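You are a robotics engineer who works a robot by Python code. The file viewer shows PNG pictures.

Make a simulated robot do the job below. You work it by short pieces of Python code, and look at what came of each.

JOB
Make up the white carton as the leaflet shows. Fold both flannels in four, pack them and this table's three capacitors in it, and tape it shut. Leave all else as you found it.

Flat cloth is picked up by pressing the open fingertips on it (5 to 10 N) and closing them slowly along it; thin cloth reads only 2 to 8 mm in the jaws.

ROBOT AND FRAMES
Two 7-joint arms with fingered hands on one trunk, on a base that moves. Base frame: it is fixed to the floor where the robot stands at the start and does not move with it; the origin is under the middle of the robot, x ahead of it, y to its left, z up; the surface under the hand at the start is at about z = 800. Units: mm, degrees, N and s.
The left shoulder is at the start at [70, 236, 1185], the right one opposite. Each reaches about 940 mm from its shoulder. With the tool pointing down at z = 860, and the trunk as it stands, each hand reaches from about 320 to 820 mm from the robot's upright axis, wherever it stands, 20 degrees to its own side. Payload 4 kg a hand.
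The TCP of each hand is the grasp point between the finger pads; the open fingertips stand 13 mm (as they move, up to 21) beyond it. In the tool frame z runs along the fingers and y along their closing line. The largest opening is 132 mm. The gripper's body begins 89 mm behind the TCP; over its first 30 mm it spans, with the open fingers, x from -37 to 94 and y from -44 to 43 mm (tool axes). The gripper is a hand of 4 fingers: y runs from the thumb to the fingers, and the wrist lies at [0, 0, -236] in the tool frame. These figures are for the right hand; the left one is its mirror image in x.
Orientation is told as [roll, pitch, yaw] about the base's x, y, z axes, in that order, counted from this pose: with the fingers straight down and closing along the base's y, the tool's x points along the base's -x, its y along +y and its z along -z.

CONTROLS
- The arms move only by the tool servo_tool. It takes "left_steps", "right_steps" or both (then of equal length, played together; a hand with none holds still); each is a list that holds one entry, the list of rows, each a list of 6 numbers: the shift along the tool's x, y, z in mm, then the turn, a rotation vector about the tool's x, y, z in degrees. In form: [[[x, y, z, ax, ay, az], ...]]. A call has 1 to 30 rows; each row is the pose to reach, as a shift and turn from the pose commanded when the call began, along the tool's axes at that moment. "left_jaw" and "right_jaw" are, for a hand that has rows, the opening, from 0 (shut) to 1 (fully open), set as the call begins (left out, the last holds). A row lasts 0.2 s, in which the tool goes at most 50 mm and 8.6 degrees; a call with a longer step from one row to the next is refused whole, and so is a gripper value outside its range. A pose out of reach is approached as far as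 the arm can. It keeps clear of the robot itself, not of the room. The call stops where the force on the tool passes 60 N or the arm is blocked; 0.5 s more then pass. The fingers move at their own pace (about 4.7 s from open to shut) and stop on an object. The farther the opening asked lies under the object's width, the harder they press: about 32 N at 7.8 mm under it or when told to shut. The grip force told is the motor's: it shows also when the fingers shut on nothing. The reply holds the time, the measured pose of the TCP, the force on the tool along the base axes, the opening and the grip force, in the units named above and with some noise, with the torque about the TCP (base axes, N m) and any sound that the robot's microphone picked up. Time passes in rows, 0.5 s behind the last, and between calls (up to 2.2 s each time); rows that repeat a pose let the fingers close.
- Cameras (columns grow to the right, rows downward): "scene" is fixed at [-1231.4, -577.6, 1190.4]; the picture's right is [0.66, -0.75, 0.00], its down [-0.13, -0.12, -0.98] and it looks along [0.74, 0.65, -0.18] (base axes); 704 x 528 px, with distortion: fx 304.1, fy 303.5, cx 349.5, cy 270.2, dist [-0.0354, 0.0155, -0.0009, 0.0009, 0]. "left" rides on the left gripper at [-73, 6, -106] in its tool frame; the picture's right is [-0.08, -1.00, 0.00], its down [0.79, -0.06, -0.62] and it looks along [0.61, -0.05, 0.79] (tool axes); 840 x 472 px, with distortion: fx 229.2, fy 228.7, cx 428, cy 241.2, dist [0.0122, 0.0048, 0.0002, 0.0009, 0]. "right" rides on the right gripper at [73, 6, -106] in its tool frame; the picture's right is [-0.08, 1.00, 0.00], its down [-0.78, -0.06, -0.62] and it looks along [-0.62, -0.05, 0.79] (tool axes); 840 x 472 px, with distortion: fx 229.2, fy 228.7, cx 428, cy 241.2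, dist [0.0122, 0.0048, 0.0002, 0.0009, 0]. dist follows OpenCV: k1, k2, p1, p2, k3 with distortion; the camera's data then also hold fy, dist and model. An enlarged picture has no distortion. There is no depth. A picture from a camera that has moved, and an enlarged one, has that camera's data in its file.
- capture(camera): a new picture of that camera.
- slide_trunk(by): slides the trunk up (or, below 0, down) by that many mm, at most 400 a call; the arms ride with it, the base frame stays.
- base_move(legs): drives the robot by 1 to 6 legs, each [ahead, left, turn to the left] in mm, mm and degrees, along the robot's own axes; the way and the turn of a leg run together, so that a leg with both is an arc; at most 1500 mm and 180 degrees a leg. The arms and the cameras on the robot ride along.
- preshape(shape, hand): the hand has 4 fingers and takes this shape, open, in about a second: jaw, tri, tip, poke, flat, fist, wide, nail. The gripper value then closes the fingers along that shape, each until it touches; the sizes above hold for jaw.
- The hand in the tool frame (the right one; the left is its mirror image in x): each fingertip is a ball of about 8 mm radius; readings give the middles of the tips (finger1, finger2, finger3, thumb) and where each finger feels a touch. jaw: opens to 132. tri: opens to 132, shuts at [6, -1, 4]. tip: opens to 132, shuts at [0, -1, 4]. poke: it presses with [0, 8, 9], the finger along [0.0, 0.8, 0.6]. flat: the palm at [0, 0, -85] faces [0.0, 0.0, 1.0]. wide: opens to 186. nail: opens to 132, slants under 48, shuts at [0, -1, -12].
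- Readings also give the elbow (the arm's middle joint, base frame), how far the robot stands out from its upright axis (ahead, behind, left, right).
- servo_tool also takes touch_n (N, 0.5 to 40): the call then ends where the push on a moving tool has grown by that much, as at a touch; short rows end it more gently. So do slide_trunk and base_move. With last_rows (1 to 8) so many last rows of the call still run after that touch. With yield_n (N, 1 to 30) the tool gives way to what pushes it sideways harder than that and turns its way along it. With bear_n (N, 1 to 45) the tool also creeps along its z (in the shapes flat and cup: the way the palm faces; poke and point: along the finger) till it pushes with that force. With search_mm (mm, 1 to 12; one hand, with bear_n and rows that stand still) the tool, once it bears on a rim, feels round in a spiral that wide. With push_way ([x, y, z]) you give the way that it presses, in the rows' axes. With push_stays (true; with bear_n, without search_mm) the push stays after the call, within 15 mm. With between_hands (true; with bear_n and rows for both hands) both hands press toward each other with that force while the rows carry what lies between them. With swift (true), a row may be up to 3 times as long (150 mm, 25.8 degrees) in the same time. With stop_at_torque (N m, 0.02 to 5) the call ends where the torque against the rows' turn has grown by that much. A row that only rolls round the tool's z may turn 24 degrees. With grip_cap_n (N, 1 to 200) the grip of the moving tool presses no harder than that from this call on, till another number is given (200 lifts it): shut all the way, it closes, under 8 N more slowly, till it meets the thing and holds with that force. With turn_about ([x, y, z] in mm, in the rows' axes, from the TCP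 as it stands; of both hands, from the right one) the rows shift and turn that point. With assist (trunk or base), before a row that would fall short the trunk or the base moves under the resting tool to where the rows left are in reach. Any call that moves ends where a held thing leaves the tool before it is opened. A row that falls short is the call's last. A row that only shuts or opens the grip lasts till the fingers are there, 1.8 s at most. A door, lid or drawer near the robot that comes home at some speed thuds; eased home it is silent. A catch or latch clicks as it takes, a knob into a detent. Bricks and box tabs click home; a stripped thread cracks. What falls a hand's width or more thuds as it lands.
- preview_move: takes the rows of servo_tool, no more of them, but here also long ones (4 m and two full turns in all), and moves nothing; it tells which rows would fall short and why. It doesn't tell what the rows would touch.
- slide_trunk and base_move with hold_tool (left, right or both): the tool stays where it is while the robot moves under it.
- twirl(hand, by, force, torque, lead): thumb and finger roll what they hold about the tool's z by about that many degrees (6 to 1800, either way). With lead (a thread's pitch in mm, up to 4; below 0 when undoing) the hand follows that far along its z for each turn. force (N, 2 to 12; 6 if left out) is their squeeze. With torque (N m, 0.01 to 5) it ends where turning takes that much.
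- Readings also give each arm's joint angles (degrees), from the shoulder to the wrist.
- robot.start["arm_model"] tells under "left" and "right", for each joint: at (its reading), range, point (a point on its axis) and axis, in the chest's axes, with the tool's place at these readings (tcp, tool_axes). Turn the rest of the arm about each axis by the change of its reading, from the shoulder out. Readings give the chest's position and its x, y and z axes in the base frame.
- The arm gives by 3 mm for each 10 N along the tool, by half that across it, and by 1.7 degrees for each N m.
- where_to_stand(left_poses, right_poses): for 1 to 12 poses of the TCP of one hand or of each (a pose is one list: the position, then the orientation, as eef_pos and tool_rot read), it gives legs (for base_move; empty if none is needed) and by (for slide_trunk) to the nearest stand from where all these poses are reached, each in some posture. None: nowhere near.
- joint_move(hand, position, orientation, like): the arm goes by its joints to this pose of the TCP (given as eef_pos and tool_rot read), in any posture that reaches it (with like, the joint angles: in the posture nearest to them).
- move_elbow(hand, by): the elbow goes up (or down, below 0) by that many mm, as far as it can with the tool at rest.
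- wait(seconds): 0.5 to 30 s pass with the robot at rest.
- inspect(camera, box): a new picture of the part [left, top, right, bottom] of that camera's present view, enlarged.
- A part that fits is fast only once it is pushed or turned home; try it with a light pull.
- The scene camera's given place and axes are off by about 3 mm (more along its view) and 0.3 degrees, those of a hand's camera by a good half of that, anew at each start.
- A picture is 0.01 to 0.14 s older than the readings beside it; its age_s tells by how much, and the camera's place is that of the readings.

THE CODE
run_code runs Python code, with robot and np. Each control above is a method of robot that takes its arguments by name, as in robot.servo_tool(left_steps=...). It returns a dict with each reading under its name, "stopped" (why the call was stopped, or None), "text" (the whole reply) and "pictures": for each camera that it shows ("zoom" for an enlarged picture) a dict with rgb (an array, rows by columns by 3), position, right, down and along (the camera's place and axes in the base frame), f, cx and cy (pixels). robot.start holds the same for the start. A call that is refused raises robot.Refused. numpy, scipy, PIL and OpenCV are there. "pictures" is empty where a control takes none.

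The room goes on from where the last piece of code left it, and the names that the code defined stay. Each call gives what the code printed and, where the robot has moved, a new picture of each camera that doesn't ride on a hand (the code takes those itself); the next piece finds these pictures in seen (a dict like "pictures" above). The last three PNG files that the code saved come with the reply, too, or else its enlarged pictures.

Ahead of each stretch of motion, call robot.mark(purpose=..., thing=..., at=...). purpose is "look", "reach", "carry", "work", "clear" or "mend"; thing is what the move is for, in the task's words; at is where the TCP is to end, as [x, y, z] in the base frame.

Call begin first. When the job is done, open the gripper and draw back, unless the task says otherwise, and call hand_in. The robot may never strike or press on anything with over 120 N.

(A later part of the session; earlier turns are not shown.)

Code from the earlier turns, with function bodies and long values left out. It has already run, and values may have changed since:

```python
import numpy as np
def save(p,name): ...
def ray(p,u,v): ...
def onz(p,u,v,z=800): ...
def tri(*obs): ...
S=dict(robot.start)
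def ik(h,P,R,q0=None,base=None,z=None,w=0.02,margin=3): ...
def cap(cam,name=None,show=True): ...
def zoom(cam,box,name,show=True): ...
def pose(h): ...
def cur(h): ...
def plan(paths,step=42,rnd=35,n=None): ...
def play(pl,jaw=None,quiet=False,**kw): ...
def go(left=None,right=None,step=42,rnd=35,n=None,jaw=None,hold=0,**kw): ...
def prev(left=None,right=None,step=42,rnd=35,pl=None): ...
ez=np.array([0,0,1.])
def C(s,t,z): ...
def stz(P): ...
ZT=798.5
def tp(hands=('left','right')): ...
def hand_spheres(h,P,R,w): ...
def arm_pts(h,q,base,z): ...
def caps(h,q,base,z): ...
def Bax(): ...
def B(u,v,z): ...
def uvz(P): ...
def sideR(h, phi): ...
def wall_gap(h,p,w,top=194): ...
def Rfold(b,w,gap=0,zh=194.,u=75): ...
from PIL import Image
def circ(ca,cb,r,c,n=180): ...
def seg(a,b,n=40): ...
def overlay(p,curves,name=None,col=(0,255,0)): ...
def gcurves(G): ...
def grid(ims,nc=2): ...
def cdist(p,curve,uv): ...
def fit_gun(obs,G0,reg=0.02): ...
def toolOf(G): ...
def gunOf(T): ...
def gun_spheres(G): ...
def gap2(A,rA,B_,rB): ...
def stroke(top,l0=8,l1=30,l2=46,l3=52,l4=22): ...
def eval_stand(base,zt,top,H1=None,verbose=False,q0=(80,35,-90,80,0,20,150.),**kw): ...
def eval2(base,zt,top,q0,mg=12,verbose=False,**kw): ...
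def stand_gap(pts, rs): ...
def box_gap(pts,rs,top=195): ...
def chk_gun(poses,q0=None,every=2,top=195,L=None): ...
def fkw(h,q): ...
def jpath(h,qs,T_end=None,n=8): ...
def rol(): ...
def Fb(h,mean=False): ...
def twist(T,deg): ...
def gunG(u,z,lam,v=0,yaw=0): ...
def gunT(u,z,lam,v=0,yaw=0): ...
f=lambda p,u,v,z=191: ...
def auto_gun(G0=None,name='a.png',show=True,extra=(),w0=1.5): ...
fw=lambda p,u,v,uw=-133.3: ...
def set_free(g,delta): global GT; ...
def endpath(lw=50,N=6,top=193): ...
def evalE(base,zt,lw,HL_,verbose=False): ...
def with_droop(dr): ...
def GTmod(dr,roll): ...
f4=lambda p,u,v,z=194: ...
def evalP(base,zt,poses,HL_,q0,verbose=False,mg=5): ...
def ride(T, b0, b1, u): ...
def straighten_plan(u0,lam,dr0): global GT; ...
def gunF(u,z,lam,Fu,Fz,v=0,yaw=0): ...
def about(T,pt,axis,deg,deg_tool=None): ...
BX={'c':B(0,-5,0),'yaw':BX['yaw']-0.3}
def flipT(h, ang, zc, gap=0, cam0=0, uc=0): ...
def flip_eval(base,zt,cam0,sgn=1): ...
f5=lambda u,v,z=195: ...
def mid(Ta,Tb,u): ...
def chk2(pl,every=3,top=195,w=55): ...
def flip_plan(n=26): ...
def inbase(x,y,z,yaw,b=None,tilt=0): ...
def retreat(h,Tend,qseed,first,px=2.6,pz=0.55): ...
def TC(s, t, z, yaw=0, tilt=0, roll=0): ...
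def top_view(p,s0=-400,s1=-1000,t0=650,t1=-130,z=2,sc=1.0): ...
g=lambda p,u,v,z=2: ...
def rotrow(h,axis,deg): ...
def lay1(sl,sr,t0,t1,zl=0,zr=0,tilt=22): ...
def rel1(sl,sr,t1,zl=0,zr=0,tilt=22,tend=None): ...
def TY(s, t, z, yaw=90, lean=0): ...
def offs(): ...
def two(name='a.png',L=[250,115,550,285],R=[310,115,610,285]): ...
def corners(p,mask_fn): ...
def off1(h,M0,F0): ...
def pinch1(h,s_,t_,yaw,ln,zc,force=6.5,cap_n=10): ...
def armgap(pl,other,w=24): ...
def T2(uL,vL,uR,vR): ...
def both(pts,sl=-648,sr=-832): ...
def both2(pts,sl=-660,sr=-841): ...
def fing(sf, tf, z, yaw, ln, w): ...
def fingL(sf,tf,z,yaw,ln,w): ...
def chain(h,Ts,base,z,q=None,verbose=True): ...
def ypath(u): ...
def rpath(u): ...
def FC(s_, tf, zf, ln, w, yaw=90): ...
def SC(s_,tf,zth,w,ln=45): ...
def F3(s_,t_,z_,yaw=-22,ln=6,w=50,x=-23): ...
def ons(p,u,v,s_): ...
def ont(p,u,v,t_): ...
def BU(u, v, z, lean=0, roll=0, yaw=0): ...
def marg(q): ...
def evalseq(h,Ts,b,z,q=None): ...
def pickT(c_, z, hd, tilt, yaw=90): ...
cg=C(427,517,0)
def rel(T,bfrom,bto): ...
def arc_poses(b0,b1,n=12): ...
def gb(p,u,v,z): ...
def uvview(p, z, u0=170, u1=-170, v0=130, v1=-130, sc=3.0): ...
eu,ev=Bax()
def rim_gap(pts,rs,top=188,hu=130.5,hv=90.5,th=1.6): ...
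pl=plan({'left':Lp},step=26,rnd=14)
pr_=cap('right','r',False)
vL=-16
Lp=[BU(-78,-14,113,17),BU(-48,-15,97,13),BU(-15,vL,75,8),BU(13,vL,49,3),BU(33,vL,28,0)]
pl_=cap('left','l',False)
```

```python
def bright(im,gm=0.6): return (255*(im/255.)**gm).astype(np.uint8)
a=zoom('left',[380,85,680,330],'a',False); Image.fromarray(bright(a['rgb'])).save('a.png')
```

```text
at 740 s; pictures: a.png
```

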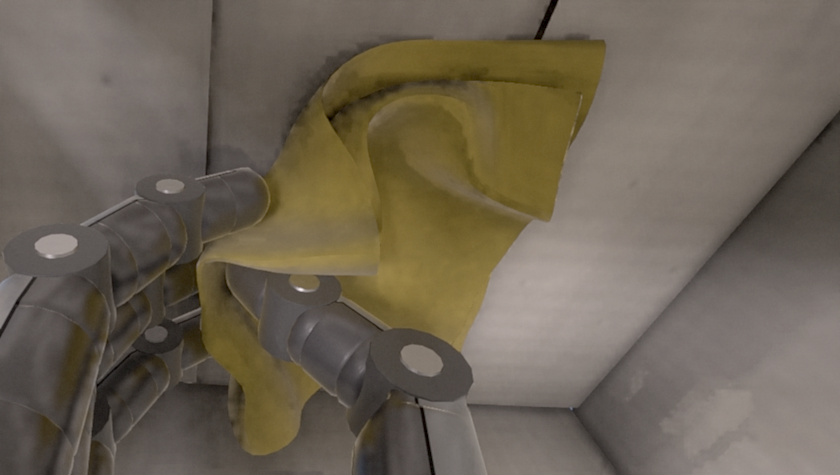

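```python
robot.mark(purpose='clear',thing='yellow flannel',at=[float(x) for x in B(62,-16,80)])
rows=[BU(u_,vL,z_,0) for u_,z_ in((35,28),(39,28),(44,27.5),(52,27),(62,27),(71,28),(75,33),(73,48),(66,68),(60,80))]
for T in rows[5:8]: print(rim_gap(*hand_spheres('left',*T,20)))
r=play({'left':rows},jaw={'left':20/132})
pl_=cap('left','l',False)
Image.fromarray(bright(pl_['rgb'])).save('a.png')
Image.fromarray(bright(uvview(pl_,10,140,-140,100,-100,2.5))).save('b.png')
```

```text
[7, 146, 7, 10]
[3, 150, 7, 10]
[5, 148, 7, 10]
t 742.7 stopped=None base=[195.1, 231.3, -41.9] chestz=1240.5
 L P[601.4, 28.2, 878.5] rpy[-0.1, 0.0, 40.6] F[0.1, -0.3, -0.4] M[0.03, 0.02, 0.02] w20.4 g0.0 q[108, 26, -122, 118, -62, 3, -10]
  >> left joints allow a turn about the tool's z of: [170.0, -180.0]
at 743 s; pictures: scene, a.png, b.png
```

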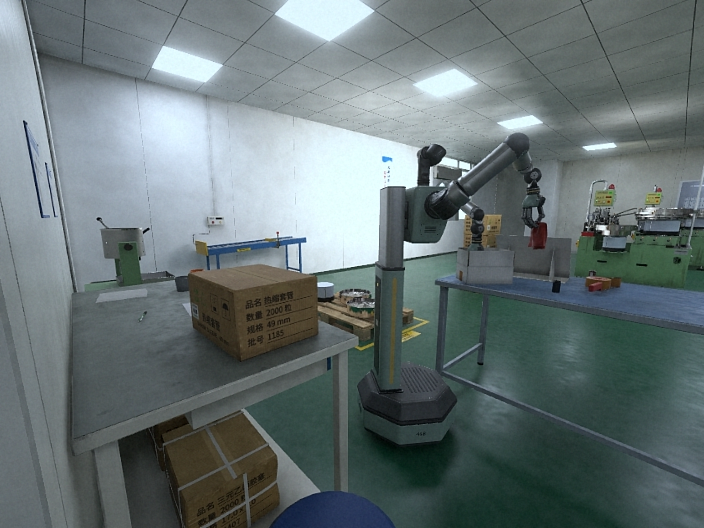

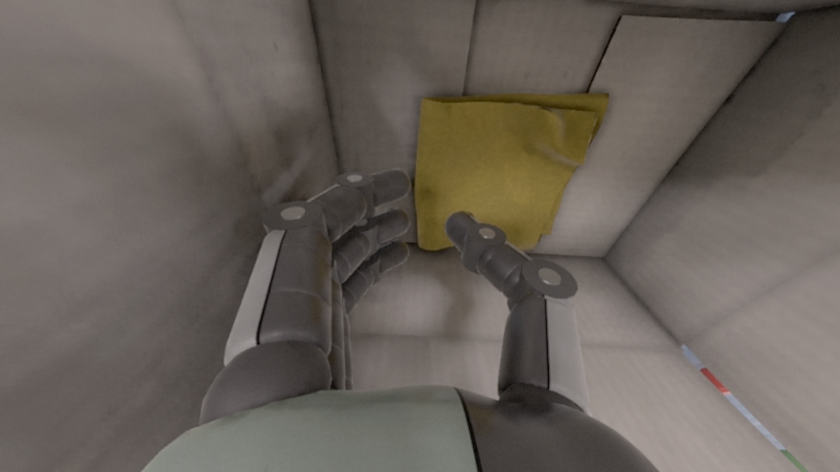

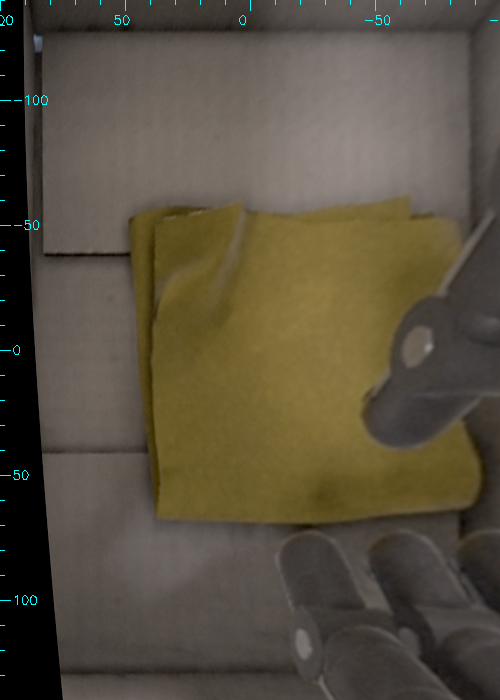

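```python
pr_=cap('right','r',False)
a=zoom('right',[392,315,442,360],'a',False); b=zoom('right',[220,222,275,272],'b',False)
c=zoom('scene',[545,272,568,298],'c',False); d=zoom('right',[330,100,390,150],'d',False)
Image.fromarray(grid([bright(a['rgb']),bright(b['rgb']),bright(c['rgb']),bright(d['rgb'])])).save('a.png')
print(a['rgb'].shape,b['rgb'].shape,c['rgb'].shape,d['rgb'].shape)
bN=S['robot x, y, heading']; zN=S['chest position'][2]
sh={h:stz(arm_pts(h,np.array(S[h+'_joint angles']),bN,zN)[0]) for h in('left','right')}; print(sh)
for yaw in (0,45,90,135,180):
    print(yaw,[(tl,evalseq('left',[pickT(cg,38,-7,tl,90),pickT(cg,38,-7,tl,(yaw+90)/2),pickT(cg,38,-7,tl,yaw)],bN,zN)[:2]) for tl in(25,30,35)])
```

```text
(475, 840, 3) (475, 840, 3) (525, 704, 3) (475, 840, 3)
{'left': array([ 603.1, -230.4,  442.4]), 'right': array([ 215.7, -498.2,  442.7])}
0 [(25, (1, 5)), (30, (0, 5)), (35, (0, 5))]
45 [(25, (1, 5)), (30, (0, 5)), (35, (0, 5))]
90 [(25, (1, 5)), (30, (0, 5)), (35, (0, 7))]
135 [(25, (1, 5)), (30, (0, 5)), (35, (0, 7))]
180 [(25, (1, 5)), (30, (0, 5)), (35, (0, 7))]
at 743 s; pictures: a.png
```

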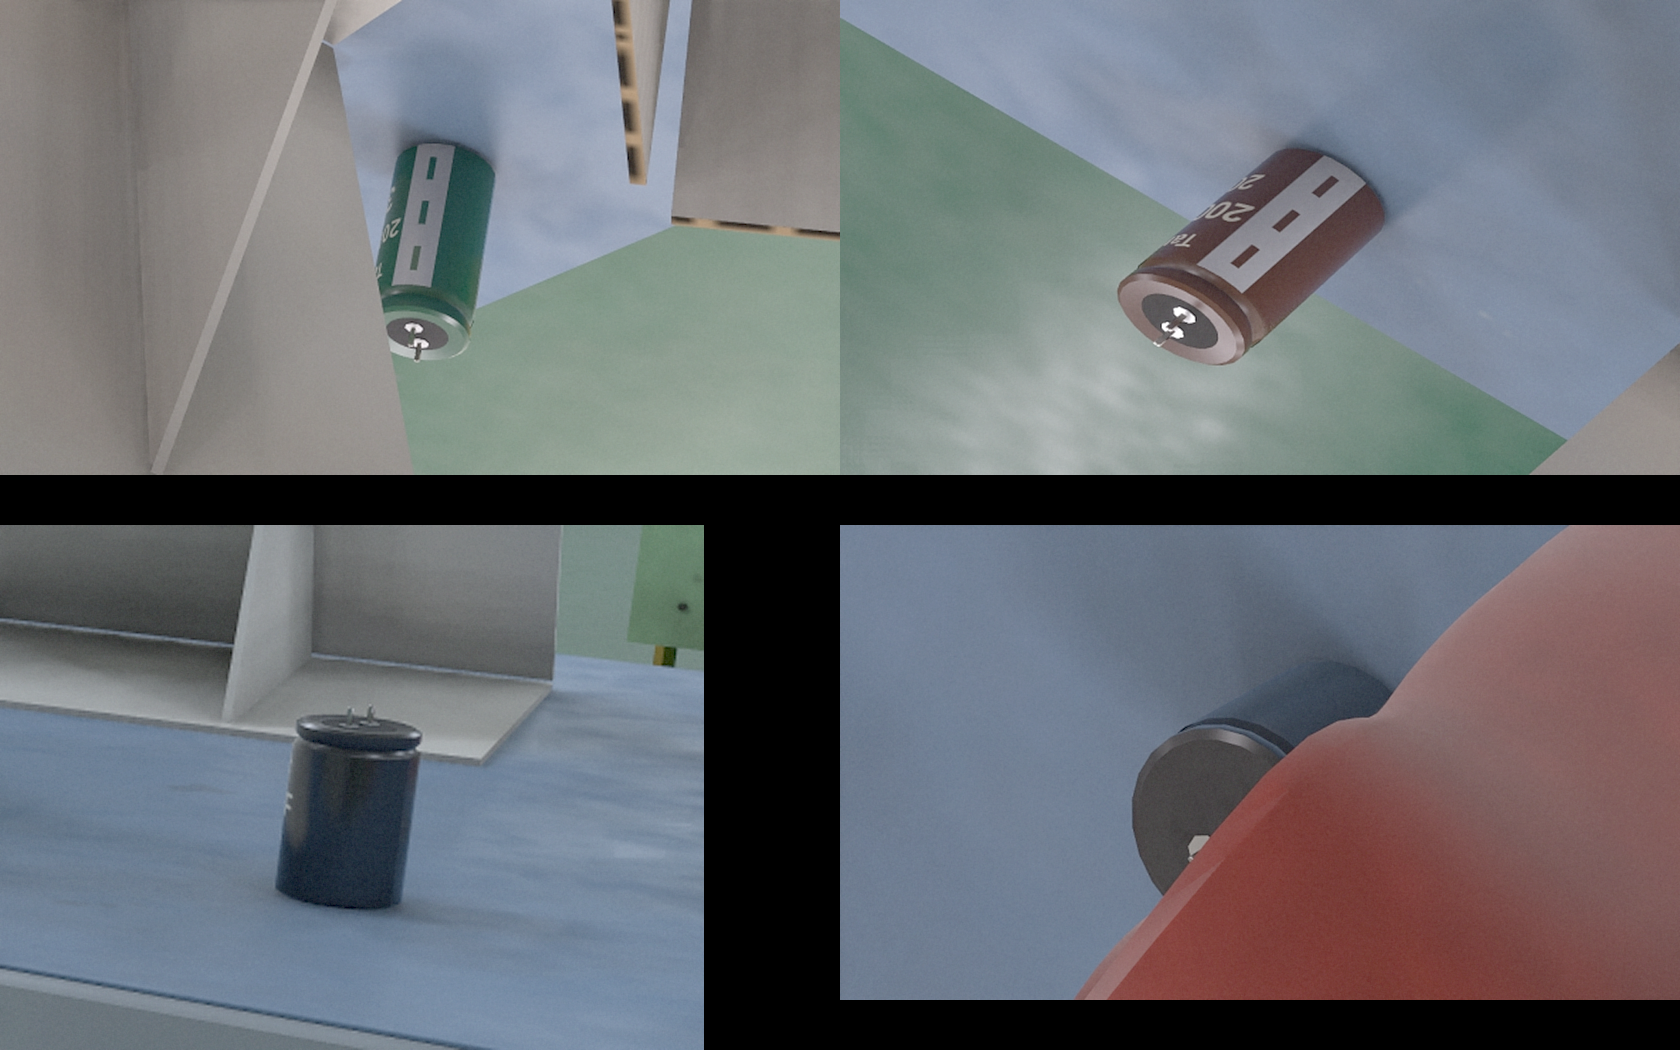

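```python
def fitcap(p,bl,br,top):
    Pc=onz(p,(bl[0]+br[0])/2,(bl[1]+br[1])/2,ZT+1)
    o,d1=ray(p,*bl); _,d2=ray(p,*br); d1=d1/np.linalg.norm(d1); d2=d2/np.linalg.norm(d2)
    dia=np.linalg.norm(d1-d2)*np.linalg.norm(Pc-o)
    o,d=ray(p,*top); k=((Pc-o)[:2]@d[:2])/(d[:2]@d[:2]); T=o+k*d
    return stz(Pc).round(1),Pc.round(1),round(dia,1),round(T[2]-ZT,1),np.linalg.norm((T-Pc)[:2]).round(1)
print('green',fitcap(a,(398,152),(496,175),(420,333)))
print('brown',fitcap(b,(443,152),(545,222),(342,318)))
print('black',fitcap(c,(276,358),(403,370),(358,200)))
print('black top via right cam',[g(d,370,310,z_) for z_ in(45,50,55)], 'tri',stz(tri((c,358,200),(d,372,318))[0]) if True else '')
```

```text
green (array([413.4, 514.3,   1. ]), array([1119.8,   78.2,  799.5]), np.float64(35.2), np.float64(61.8), np.float64(0.9))
brown (array([-185.9,  567.4,    1. ]), array([1096.9, -523.1,  799.5]), np.float64(33.0), np.float64(61.6), np.float64(0.2))
black (array([-111.3,   90.7,    1. ]), array([ 633.4, -388.8,  799.5]), np.float64(35.8), np.float64(58.1), np.float64(0.6))
black top via right cam [array([-124.7,   74.5,   45. ]), array([-123.9,   72. ,   50. ]), array([-123.1,   69.6,   55. ])] tri [-118.7   65.5   63.4]
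at 743 s; pictures: none, as the robot has not moved
```

```python
cg=C(413.5,514.5,0); cb=C(-186,567,0); ck=C(-120,67,0)
qs=np.array(S['left_joint angles'],float)
for yw in (0,15,30):
  for ro in (-15,-22,-28):
    T=BU(0,46,56,0,ro,yw); Th=(T[0]-T[1][:,2]*0+ez*200,T[1])
    print(yw,ro,chain('left',[BU(0,20,250,0,ro/2,yw),Th,T],bN,zN),rim_gap(*hand_spheres('left',*T,45)))
for tl in (22,25,28):
    print(tl,chain('left',[pickT(cg,140,-12,tl+8,70),pickT(cg,100,-12,tl+5,30),pickT(cg,42,-12,tl,0)],bN,zN))
```

```text
0 -15 [(0, 201, 626, [126, 23, -117, 107, -77, 26, -21]), (0, 194, 637, [128, 20, -120, 106, -81, 25, -22]), (0, 198, 519, [106, 16, -129, 102, -68, 5, -16])] [74, 72, -17, 42]
0 -22 [(0, 194, 630, [126, 20, -118, 106, -79, 26, -20]), (0, 176, 651, [130, 12, -125, 105, -81, 26, -20]), (0, 180, 526, [107, 8, -133, 99, -69, 7, -12])] [74, 72, -1, 29]
0 -28 [(0, 188, 632, [126, 17, -118, 105, -81, 25, -19]), (0, 162, 658, [131, 6, -128, 104, -81, 28, -19]), (0, 165, 528, [108, 1, -137, 97, -70, 10, -9])] [74, 72, 12, 19]
15 -15 [(0, 203, 621, [125, 23, -116, 106, -79, 25, -6]), (0, 194, 637, [128, 20, -120, 106, -81, 25, -7]), (0, 198, 519, [106, 16, -129, 102, -68, 5, -1])] [69, 73, -13, 44]
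15 -22 [(0, 195, 625, [125, 20, -117, 106, -80, 25, -5]), (0, 176, 651, [130, 12, -125, 105, -81, 26, -5]), (0, 180, 526, [107, 8, -133, 99, -69, 7, 3])] [69, 73, 3, 31]
15 -28 [(0, 189, 630, [126, 18, -118, 105, -81, 25, -5]), (0, 162, 658, [131, 6, -128, 104, -81, 28, -4]), (0, 165, 528, [108, 1, -137, 97, -70, 10, 6])] [69, 73, 17, 21]
30 -15 [(0, 204, 616, [124, 24, -115, 106, -80, 25, 9]), (0, 194, 637, [128, 20, -120, 106, -81, 25, 8]), (0, 198, 519, [106, 16, -129, 102, -68, 5, 14])] [66, 78, -4, 48]
30 -22 [(0, 196, 623, [125, 21, -116, 105, -81, 25, 10]), (0, 176, 651, [130, 12, -125, 105, -81, 26, 10]), (0, 180, 526, [107, 8, -133, 99, -69, 7, 18])] [67, 78, 11, 35]
30 -28 [(0, 189, 630, [126, 18, -118, 105, -81, 25, 10]), (0, 162, 658, [131, 6, -128, 104, -81, 28, 11]), (0, 165, 528, [108, 1, -137, 97, -70, 10, 21])] [67, 78, 18, 23]
22 [(0, 238, 491, [104, 32, -144, 48, -38, 16, -56]), (0, 233, 455, [97, 29, -144, 38, -37, 22, -97]), (8, 209, 367, [81, 20, -144, 12, -36, 36, -129])]
25 [(0, 242, 496, [105, 34, -144, 53, -36, 10, -55]), (0, 238, 465, [99, 31, -144, 45, -34, 15, -95]), (0, 217, 386, [84, 23, -144, 21, -34, 30, -127])]
28 [(0, 245, 500, [106, 36, -144, 57, -34, 5, -54]), (0, 242, 471, [100, 33, -144, 50, -32, 10, -94]), (0, 228, 412, [89, 27, -144, 33, -31, 21, -124])]
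at 743 s; pictures: none, as the robot has not moved
```

```python
def backT(T,d): return (T[0]-T[1][:,2]*d,T[1])
Gg=pickT(cg,43,-14,27,0)
Lp=[BU(45,-12,215,4),(B(20,90,262),pickT(cg,0,-25,10,75)[1]),(C(480,300,215),pickT(cg,0,-18,22,30)[1]),backT(Gg,95)]
plL=plan({'left':Lp},step=42,rnd=40); n=len(plL['left']); print(n)
Rp=[BU(-60,6,345,10)]
k0=9
plR=plan({'right':Rp},n=n-k0); plR['right']=[cur('right')]*k0+plR['right']
pl={'left':plL['left'],'right':plR['right']}
def both_check(pl,wl,wr,every=1):
    b0=S['robot x, y, heading']; z0=S['chest position'][2]; q={h:np.array(S[h+'_joint angles'],float) for h in('left','right')}; W={'left':wl,'right':wr}
    n=len(next(iter(pl.values())))
    for i in range(n):
        A={};o=[]
        for h in q:
            T=pl[h][i] if h in pl else cur(h)
            q[h],e,er=ik(h,*T,q0=q[h]); a_,ra=caps(h,q[h],b0,z0); hs,hr_=hand_spheres(h,*T,W[h]); A[h]=(np.vstack([a_[3:],hs]),np.r_[ra[3:],hr_])
            if h in pl: o.append('%s %s e%d st%d rim%d low%d'%(h[0],uvz(T[0]).round().astype(int),round(e+3*er),round(stand_gap(*A[h])),min(rim_gap(*A[h])),round((A[h][0][:,2]-A[h][1]).min()-ZT)))
        if i%every==0 or i==n-1: print(i,' | '.join(o),'gap',round(gap2(*A['left'],*A['right'])))
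    print({h:q[h].round().astype(int).tolist() for h in q})
both_check(pl,55,0)
print('grasp stand gap',stand_gap(*hand_spheres('left',*Gg,58)))
prev(pl=pl)
```

```text
18
0 l [ 58 -16  94] e0 st238 rim13 low81 | r [-107 -295  347] e0 st404 rim228 low333 gap 228
1 l [ 55 -15 126] e0 st243 rim16 low111 | r [-107 -295  347] e0 st404 rim228 low333 gap 224
2 l [ 50 -13 167] e0 st247 rim23 low152 | r [-107 -295  347] e0 st404 rim228 low333 gap 216
3 l [ 44  -5 207] e0 st246 rim39 low191 | r [-107 -295  347] e0 st404 rim228 low333 gap 219
4 l [ 36  26 232] e0 st225 rim46 low215 | r [-107 -295  347] e0 st404 rim228 low333 gap 242
5 l [ 27  63 249] e0 st198 rim44 low230 | r [-107 -295  347] e0 st404 rim228 low333 gap 271
6 l [ 17 102 257] e0 st166 rim48 low236 | r [-107 -295  347] e0 st404 rim228 low333 gap 301
7 l [  7 142 251] e0 st137 rim50 low228 | r [-107 -295  347] e0 st404 rim228 low333 gap 331
8 l [ -3 182 243] e0 st115 rim78 low219 | r [-107 -295  347] e0 st404 rim228 low333 gap 362
9 l [-13 222 235] e0 st100 rim116 low209 | r [-105 -281  347] e0 st395 rim217 low333 gap 379
10 l [-23 261 226] e0 st96 rim149 low200 | r [-100 -249  347] e0 st374 rim195 low332 gap 382
11 l [-36 300 217] e0 st101 rim175 low190 | r [ -93 -207  347] e0 st347 rim170 low332 gap 373
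12 l [-62 327 202] e0 st96 rim190 low175 | r [ -87 -166  346] e0 st320 rim152 low332 gap 350
13 l [-96 343 184] e0 st81 rim198 low157 | r [ -80 -124  346] e0 st293 rim144 low331 gap 317
14 l [-131  358  166] e0 st65 rim208 low140 | r [-74 -82 346] e0 st267 rim143 low331 gap 288
15 l [-165  374  148] e0 st51 rim222 low123 | r [-67 -40 345] e0 st240 rim145 low331 gap 255
16 l [-190  385  134] e0 st40 rim230 low110 | r [-62  -9 345] e0 st220 rim153 low330 gap 223
17 l [-202  391  128] e0 st35 rim235 low104 | r [-60   6 345] e0 st211 rim154 low330 gap 205
{'left': [107, 38, -141, 59, -41, 11, -128], 'right': [132, -18, -118, 62, -72, 44, -4]}
grasp stand gap 17.89539778679344
every row is in reach
left fingertips at the last pose, as now bent (base frame): [[1109.0, 102.0, 932.0], [1090.0, 109.0, 921.0], [1071.0, 117.0, 911.0], [1076.0, 74.0, 922.0]]
right fingertips at the last pose, as now bent (base frame): [[677.0, -62.0, 1137.0], [689.0, -41.0, 1134.0], [710.0, -30.0, 1136.0], [701.0, -55.0, 1140.0]]
at 743 s; pictures: scene
```

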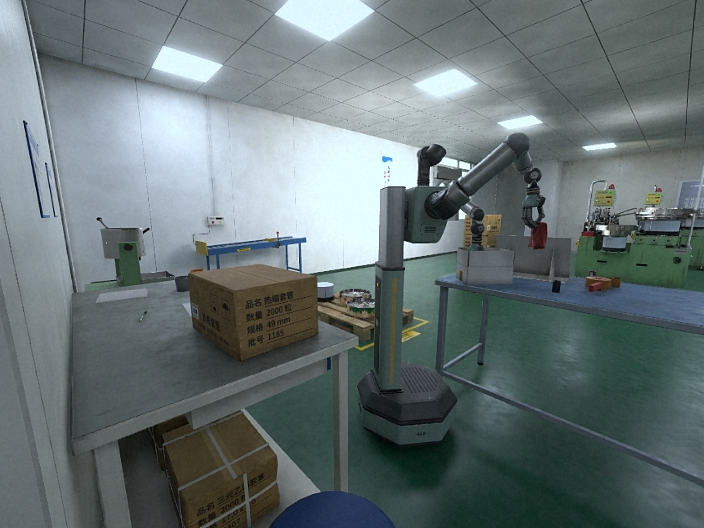

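```python
robot.mark(purpose='reach',thing='green capacitor',at=[float(x) for x in Gg[0]])
r=play(pl,jaw={'left':56/132})
pl_=cap('left','l',False); pr_=cap('right','r',False)
Image.fromarray(grid([bright(pl_['rgb'],.8),bright(pr_['rgb'],.8)])).save('a.png')
z=zoom('scene',[465,200,540,262],'c',True)
```

```text
t 747.8 stopped=None base=[195.1, 231.3, -41.9] chestz=1240.3
 L P[1081.3, 93.8, 925.7] rpy[-0.4, -27.0, -21.1] F[0.1, -0.6, -0.4] M[0.06, -0.01, 0.06] w55.2 g0.1 q[101, 43, -123, 58, -51, 3, -139]
 R P[695.8, -48.7, 1142.4] rpy[-9.7, 0.0, 40.3] F[0.1, -0.6, 0.7] M[0.13, 0.02, 0.0] w0.0 g6.3 q[131, -17, -115, 62, -76, 41, -5]
  >> left joints allow a turn about the tool's z of: [40.0, -360.0] | right joints allow a turn about the tool's z of: [180.0, -20.0]
at 748 s; pictures: scene, a.png, c.png
```

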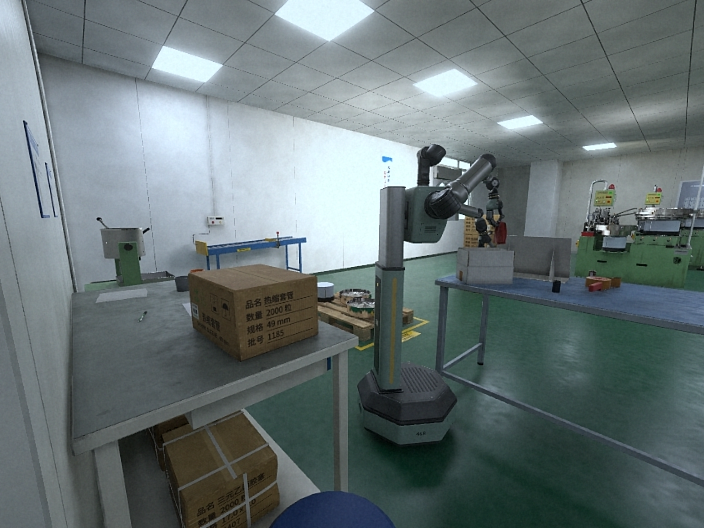

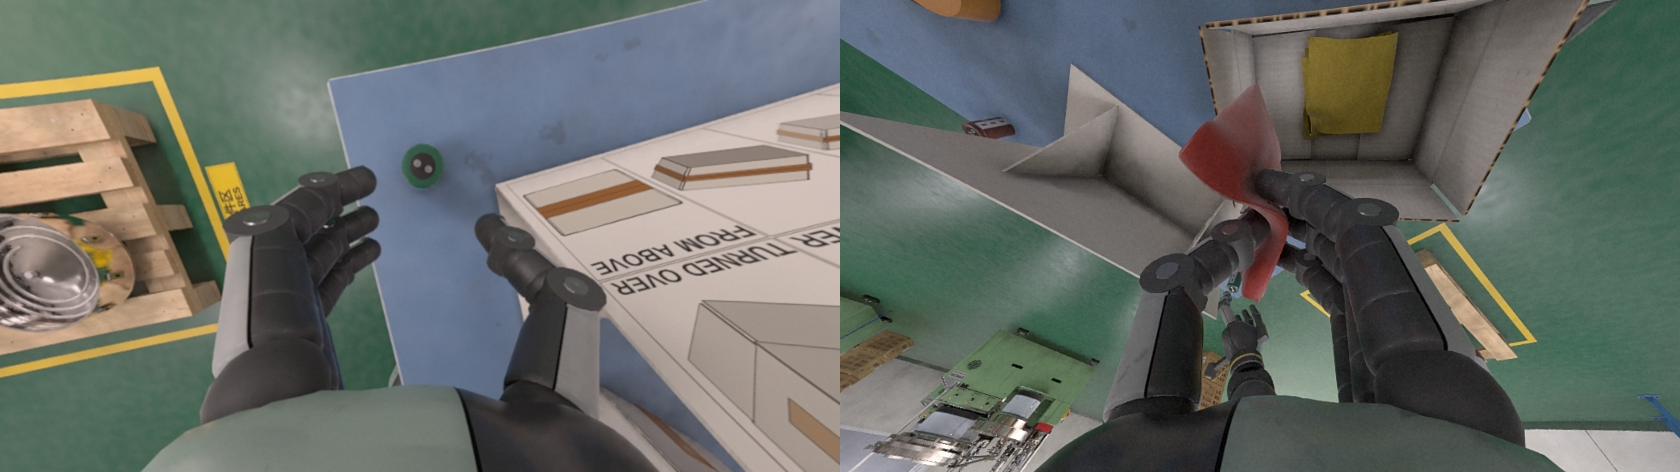

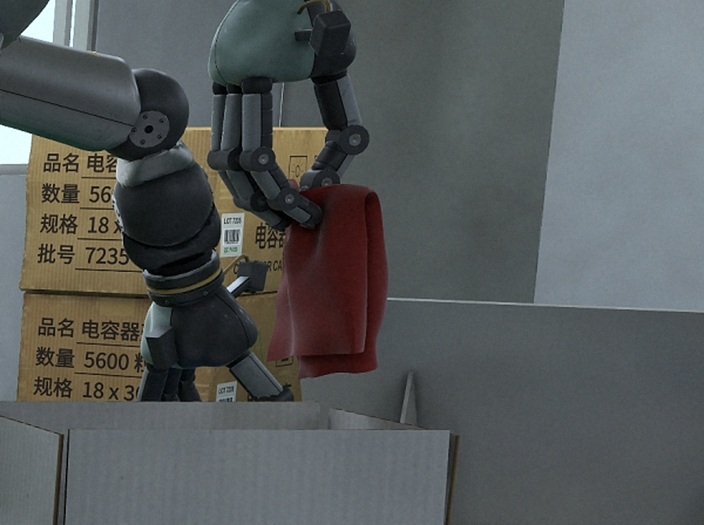

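```python
a=zoom('left',[382,132,462,202],'a',True)
Image.fromarray(np.hstack([bright(uvview(pr_,187,sc=2.2)),bright(uvview(pr_,8,sc=2.2))])).save('b.png')
print(a['rgb'].shape,stz(a['position']))
```

```text
(475, 840, 3) [426.1 492.2 255.3]
at 748 s; pictures: a.png, b.png
```

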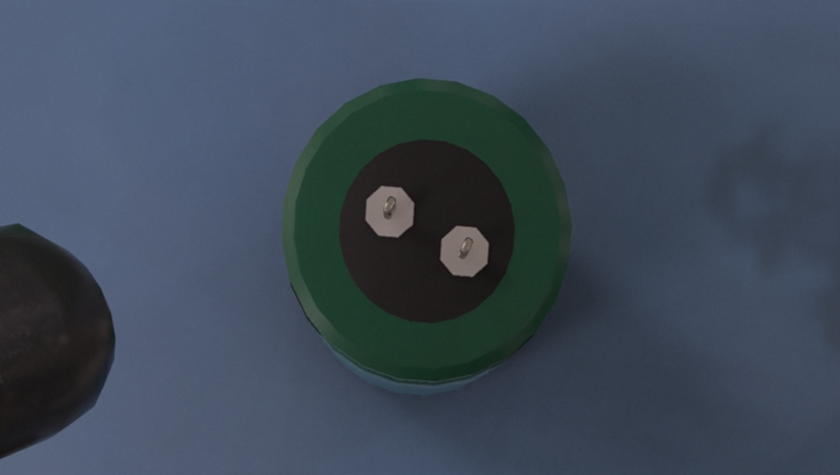

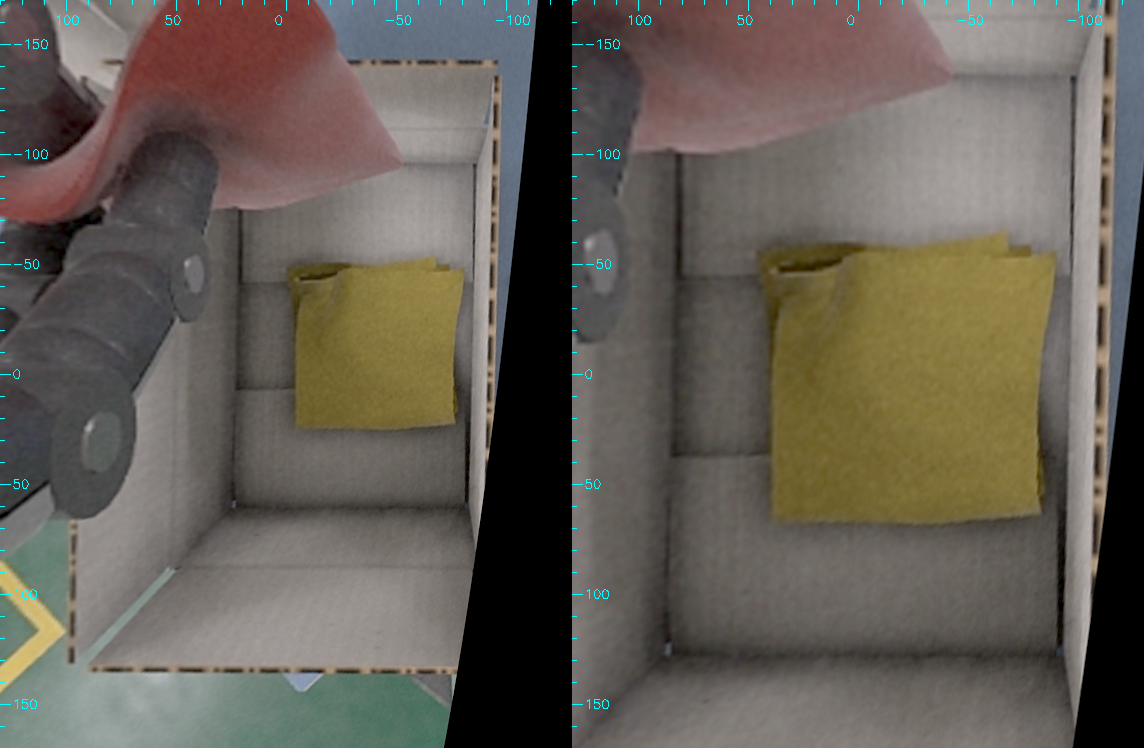

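```python
for z_ in (55,60,65):
    p1=g(a,283,228,z_); p2=g(a,571,235,z_); print(z_,g(a,427,231,z_),np.linalg.norm(p1-p2).round(1))
print('bottom far rim',g(a,420,394,0))
vR=9
Rp=[BU(-70,4,225,15),BU(-84,6,150,18)]
Rp2=[BU(-80,7,131,17),BU(-50,8,113,13),BU(-16,vR,88,8),BU(14,vR,58,3),BU(38,vR,35,0)]
pl=plan({'right':Rp+Rp2},step=26,rnd=14)
for T in pl['right']: print(uvz(T[0]).round(),rim_gap(*hand_spheres('right',*T,0)))
prev(pl=pl)
```

```text
55 [417.7 515.6  55. ] 35.6
60 [417.9 515.   60. ] 34.5
65 [418.1 514.4  65. ] 33.7
bottom far rim [421.  497.6   0. ]
[-61.   6. 336.] [215, 148, 145, 150]
[-62.   6. 317.] [203, 130, 128, 133]
[-65.   5. 291.] [190, 106, 105, 111]
[-67.   5. 265.] [176, 83, 85, 91]
[-69.   4. 239.] [163, 62, 68, 75]
[-72.   4. 214.] [154, 44, 56, 64]
[-77.   5. 188.] [150, 29, 50, 60]
[-82.   6. 163.] [151, 19, 50, 61]
[-80.   7. 138.] [141, 13, 47, 41]
[-62.   8. 120.] [124, 29, 34, 28]
[-40.   8. 106.] [105, 48, 25, 18]
[-20.   9.  90.] [89, 66, 18, 10]
[-1.  9. 73.] [75, 82, 17, 5]
[18.  9. 55.] [62, 98, 17, 0]
[31.  9. 41.] [49, 111, 17, 0]
[38.  9. 35.] [43, 116, 17, 0]
every row is in reach
right fingertips at the last pose, as now bent (base frame): [[616.0, 15.0, 827.0], [627.0, 36.0, 826.0], [649.0, 47.0, 827.0], [639.0, 22.0, 828.0]]
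at 748 s; pictures: scene
```

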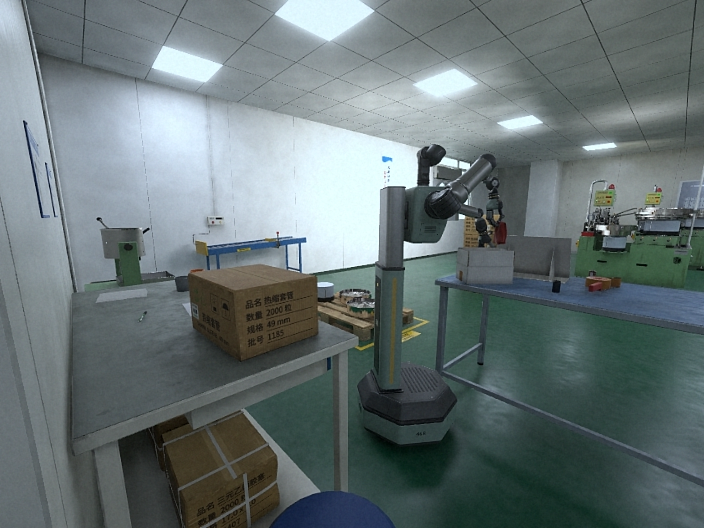

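```python
cg=C(418,515,0)
Gg=pickT(cg,41,-14,27,0); Gg=(Gg[0]-4.5*Gg[1][:,2]+1.0*Gg[1][:,1],Gg[1])
print('stand gap',stand_gap(*hand_spheres('left',*Gg,56)))
robot.mark(purpose='carry',thing='red flannel',at=[float(x) for x in B(38,vR,36)])
plR=plan({'right':[BU(-66,3,240,12),BU(-74,7,146,13)]},step=30,rnd=20); n=len(plR['right'])
plL=plan({'left':[backT(Gg,55),Gg]},n=n,rnd=20)
r=play({'left':plL['left'],'right':plR['right']})
pl_=cap('left','l',False); pr_=cap('right','r',False)
Image.fromarray(grid([bright(pl_['rgb'],.8),bright(pr_['rgb'],.7)])).save('a.png')
```

```text
stand gap 24.238735078614972
t 751.1 stopped=None base=[195.1, 231.3, -41.9] chestz=1240.0
 L P[1121.9, 83.6, 843.4] rpy[0.0, -27.0, -21.4] F[0.2, -0.4, -0.4] M[0.03, 0.0, 0.05] w55.2 g0.0 q[86, 29, -126, 28, -41, 16, -143]
 R P[705.1, -58.6, 942.7] rpy[-13.0, 0.0, 40.4] F[0.2, -0.7, 0.8] M[0.16, 0.06, 0.0] w0.0 g6.2 q[111, -16, -120, 71, -63, 18, 6]
  >> left joints allow a turn about the tool's z of: [40.0, -330.0] | right joints allow a turn about the tool's z of: [180.0, -60.0]
at 751 s; pictures: scene, a.png
```

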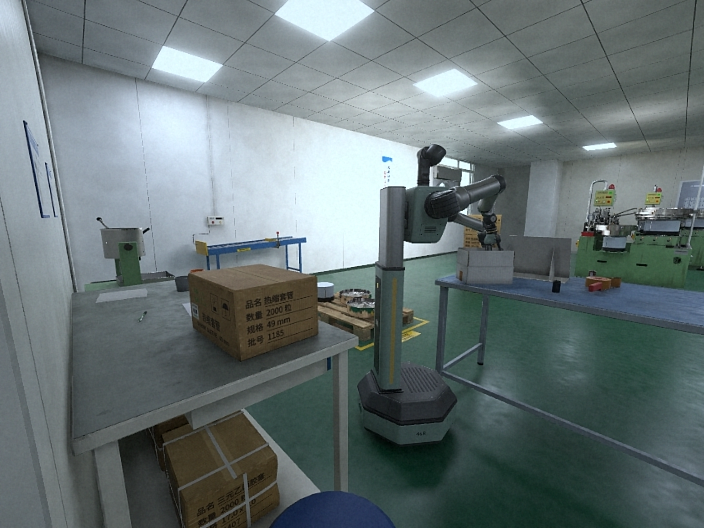

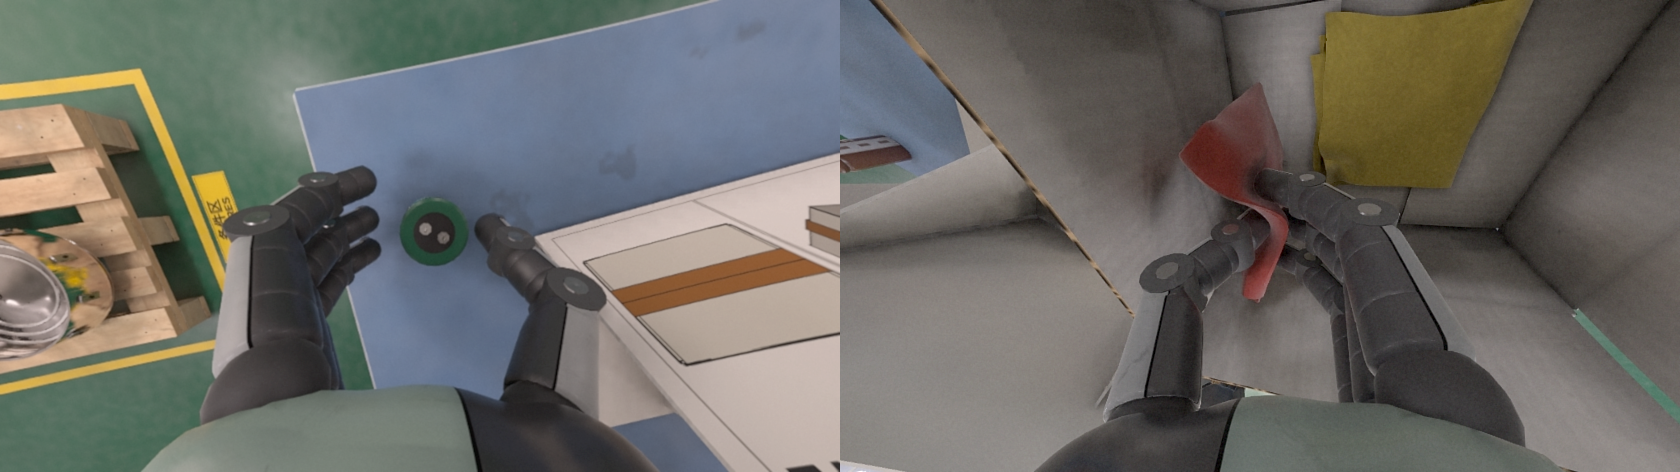

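```python
print(gb(pr_,418,84,35),gb(pr_,443,160,30))
Rp2=[BU(-68,7,134,12),BU(-52,8,124,11),BU(-30,8,111,9),BU(-7,vR,90,6),BU(16,10,63,3),BU(37,10,37,0)]
r=go(right=Rp2,step=18,rnd=12)
print(uvz(pose('right')[0]))
pr_=cap('right','r',False)
Image.fromarray(bright(pr_['rgb'])).save('a.png')
Image.fromarray(bright(uvview(pr_,14,140,-140,100,-100,2.5))).save('b.png')
```

```text
[-103.5  -53.7   35. ] [-86.7   7.7  30. ]
t 753.9 stopped=None base=[195.1, 231.3, -41.9] chestz=1240.0
 R P[634.9, 28.0, 833.8] rpy[0.0, 0.1, 40.4] F[0.1, -0.8, 0.9] M[0.1, -0.01, 0.0] w0.0 g5.5 q[98, -16, -119, 76, -61, 15, 12]
  >> right joints allow a turn about the tool's z of: [170.0, -80.0]
[36.5  9.5 35.3]
at 754 s; pictures: scene, a.png, b.png
```

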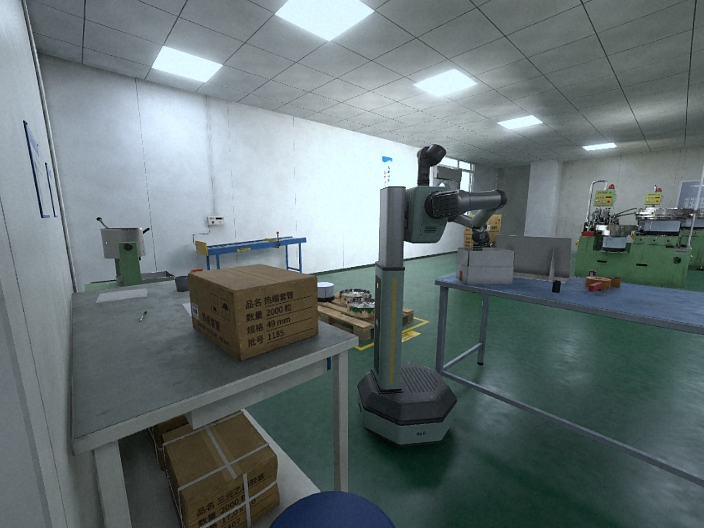

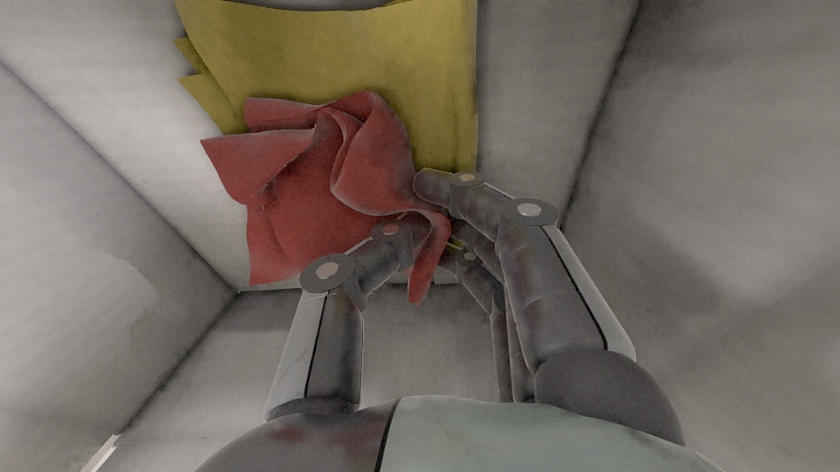

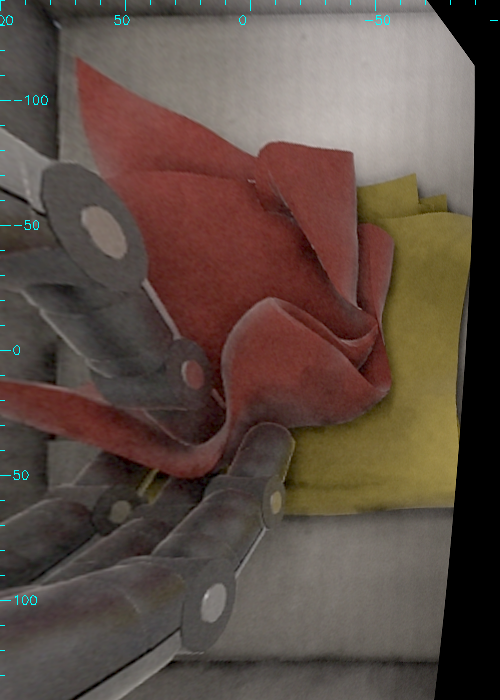

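```python
a=zoom('right',[165,75,465,310],'a',False); Image.fromarray(bright(a['rgb'])).save('a.png')
b=zoom('right',[185,110,345,300],'b',False); Image.fromarray(bright(b['rgb'])).save('b.png')
```

```text
at 754 s; pictures: a.png, b.png
```

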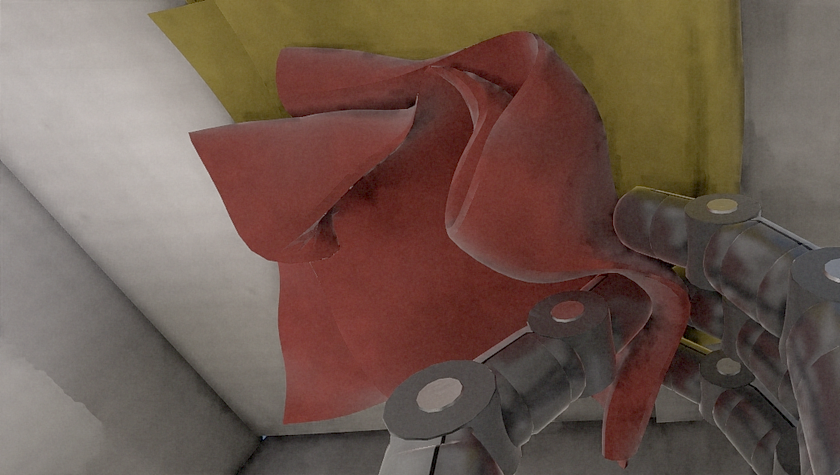

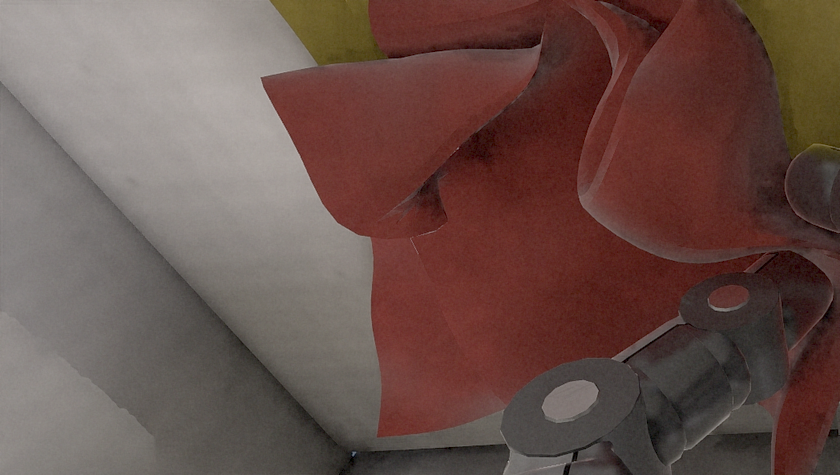

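```python
robot.mark(purpose='clear',thing='red flannel',at=[float(x) for x in B(50,10,95)])
rows=[BU(u_,10,z_,0) for u_,z_ in((39,38),(43,38),(48,38),(55,38),(63,38),(69,39),(71,46),(68,62),(59,82),(50,95))]
Gg2=(Gg[0]-2.5*Gg[1][:,1],Gg[1])
r=play({'right':rows,'left':[Gg2]*len(rows)},jaw={'right':20/132,'left':0},grip_cap_n=18)
tp(['left'])
pr_=cap('right','r',False); pl_=cap('left','l',False)
Image.fromarray(grid([bright(pl_['rgb'],.8),bright(pr_['rgb'])])).save('a.png')
Image.fromarray(bright(uvview(pr_,17,140,-140,100,-100,3))).save('b.png')
```

```text
t 756.4 stopped=None base=[195.1, 231.3, -41.9] chestz=1239.9
 R P[627.0, 37.9, 891.7] rpy[0.1, 0.0, 40.4] F[-0.2, -0.4, 0.5] M[0.07, -0.02, -0.01] w20.0 g0.1 q[104, -14, -113, 82, -65, 17, 15]
 L P[1120.7, 81.4, 843.2] rpy[-0.1, -27.0, -21.4] F[0.2, -0.6, -0.2] M[0.06, 0.02, 0.06] w22.8 g10.0 q[86, 29, -126, 28, -42, 16, -143]
  >> left_touch: [[-17.6, 4.8, 2.5], [1.2, 17.0, 6.5], [18.9, 11.7, 9.4], [0.8, -17.7, 3.0]] | left joints allow a turn about the tool's z of: [40.0, -330.0] | right joints allow a turn about the tool's z of: [160.0, -100.0]
  left [416.7 514.7  44.7] [[419.4, 538.6, 50.9], [438.2, 522.4, 38.9], [435.6, 500.4, 30.1], [392.1, 510.4, 41.2]]
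at 756 s; pictures: scene, a.png, b.png
```

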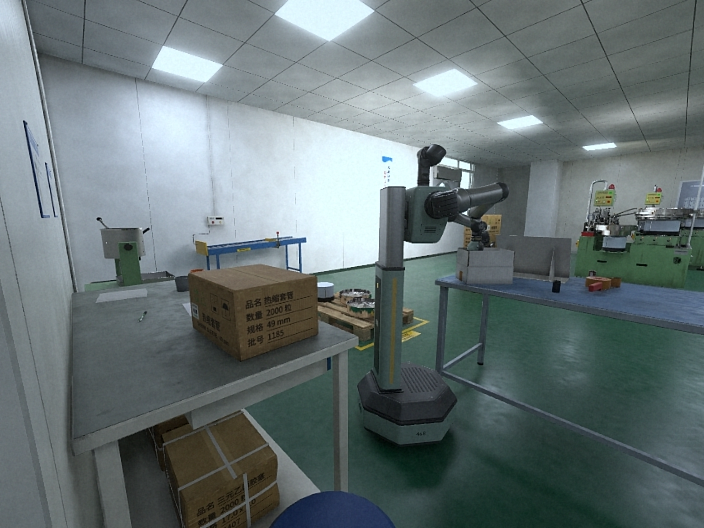

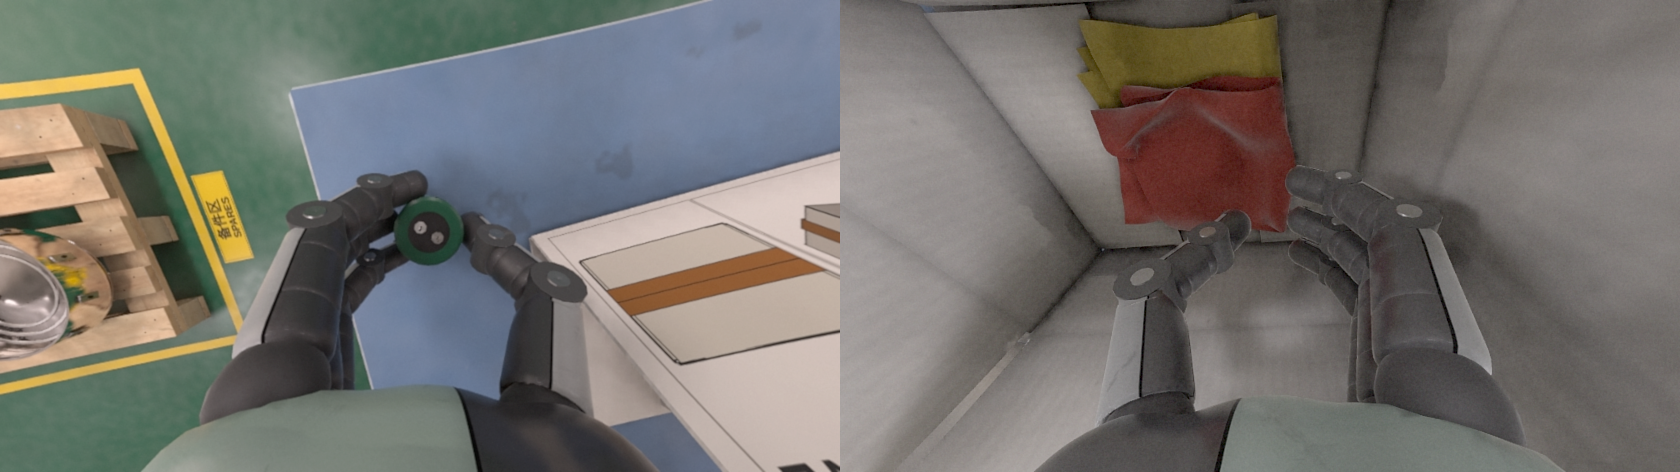

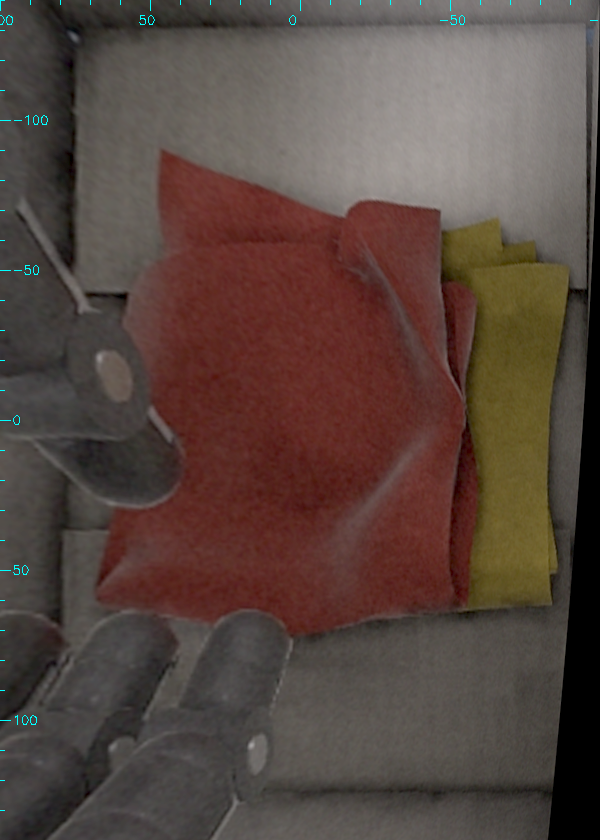

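```python
a=zoom('right',[230,60,480,245],'a',False); Image.fromarray(bright(a['rgb'],.5)).save('a.png')
b=zoom('right',[255,140,385,240],'b',False); Image.fromarray(bright(b['rgb'],.5)).save('b.png')
```

```text
at 756 s; pictures: a.png, b.png
```

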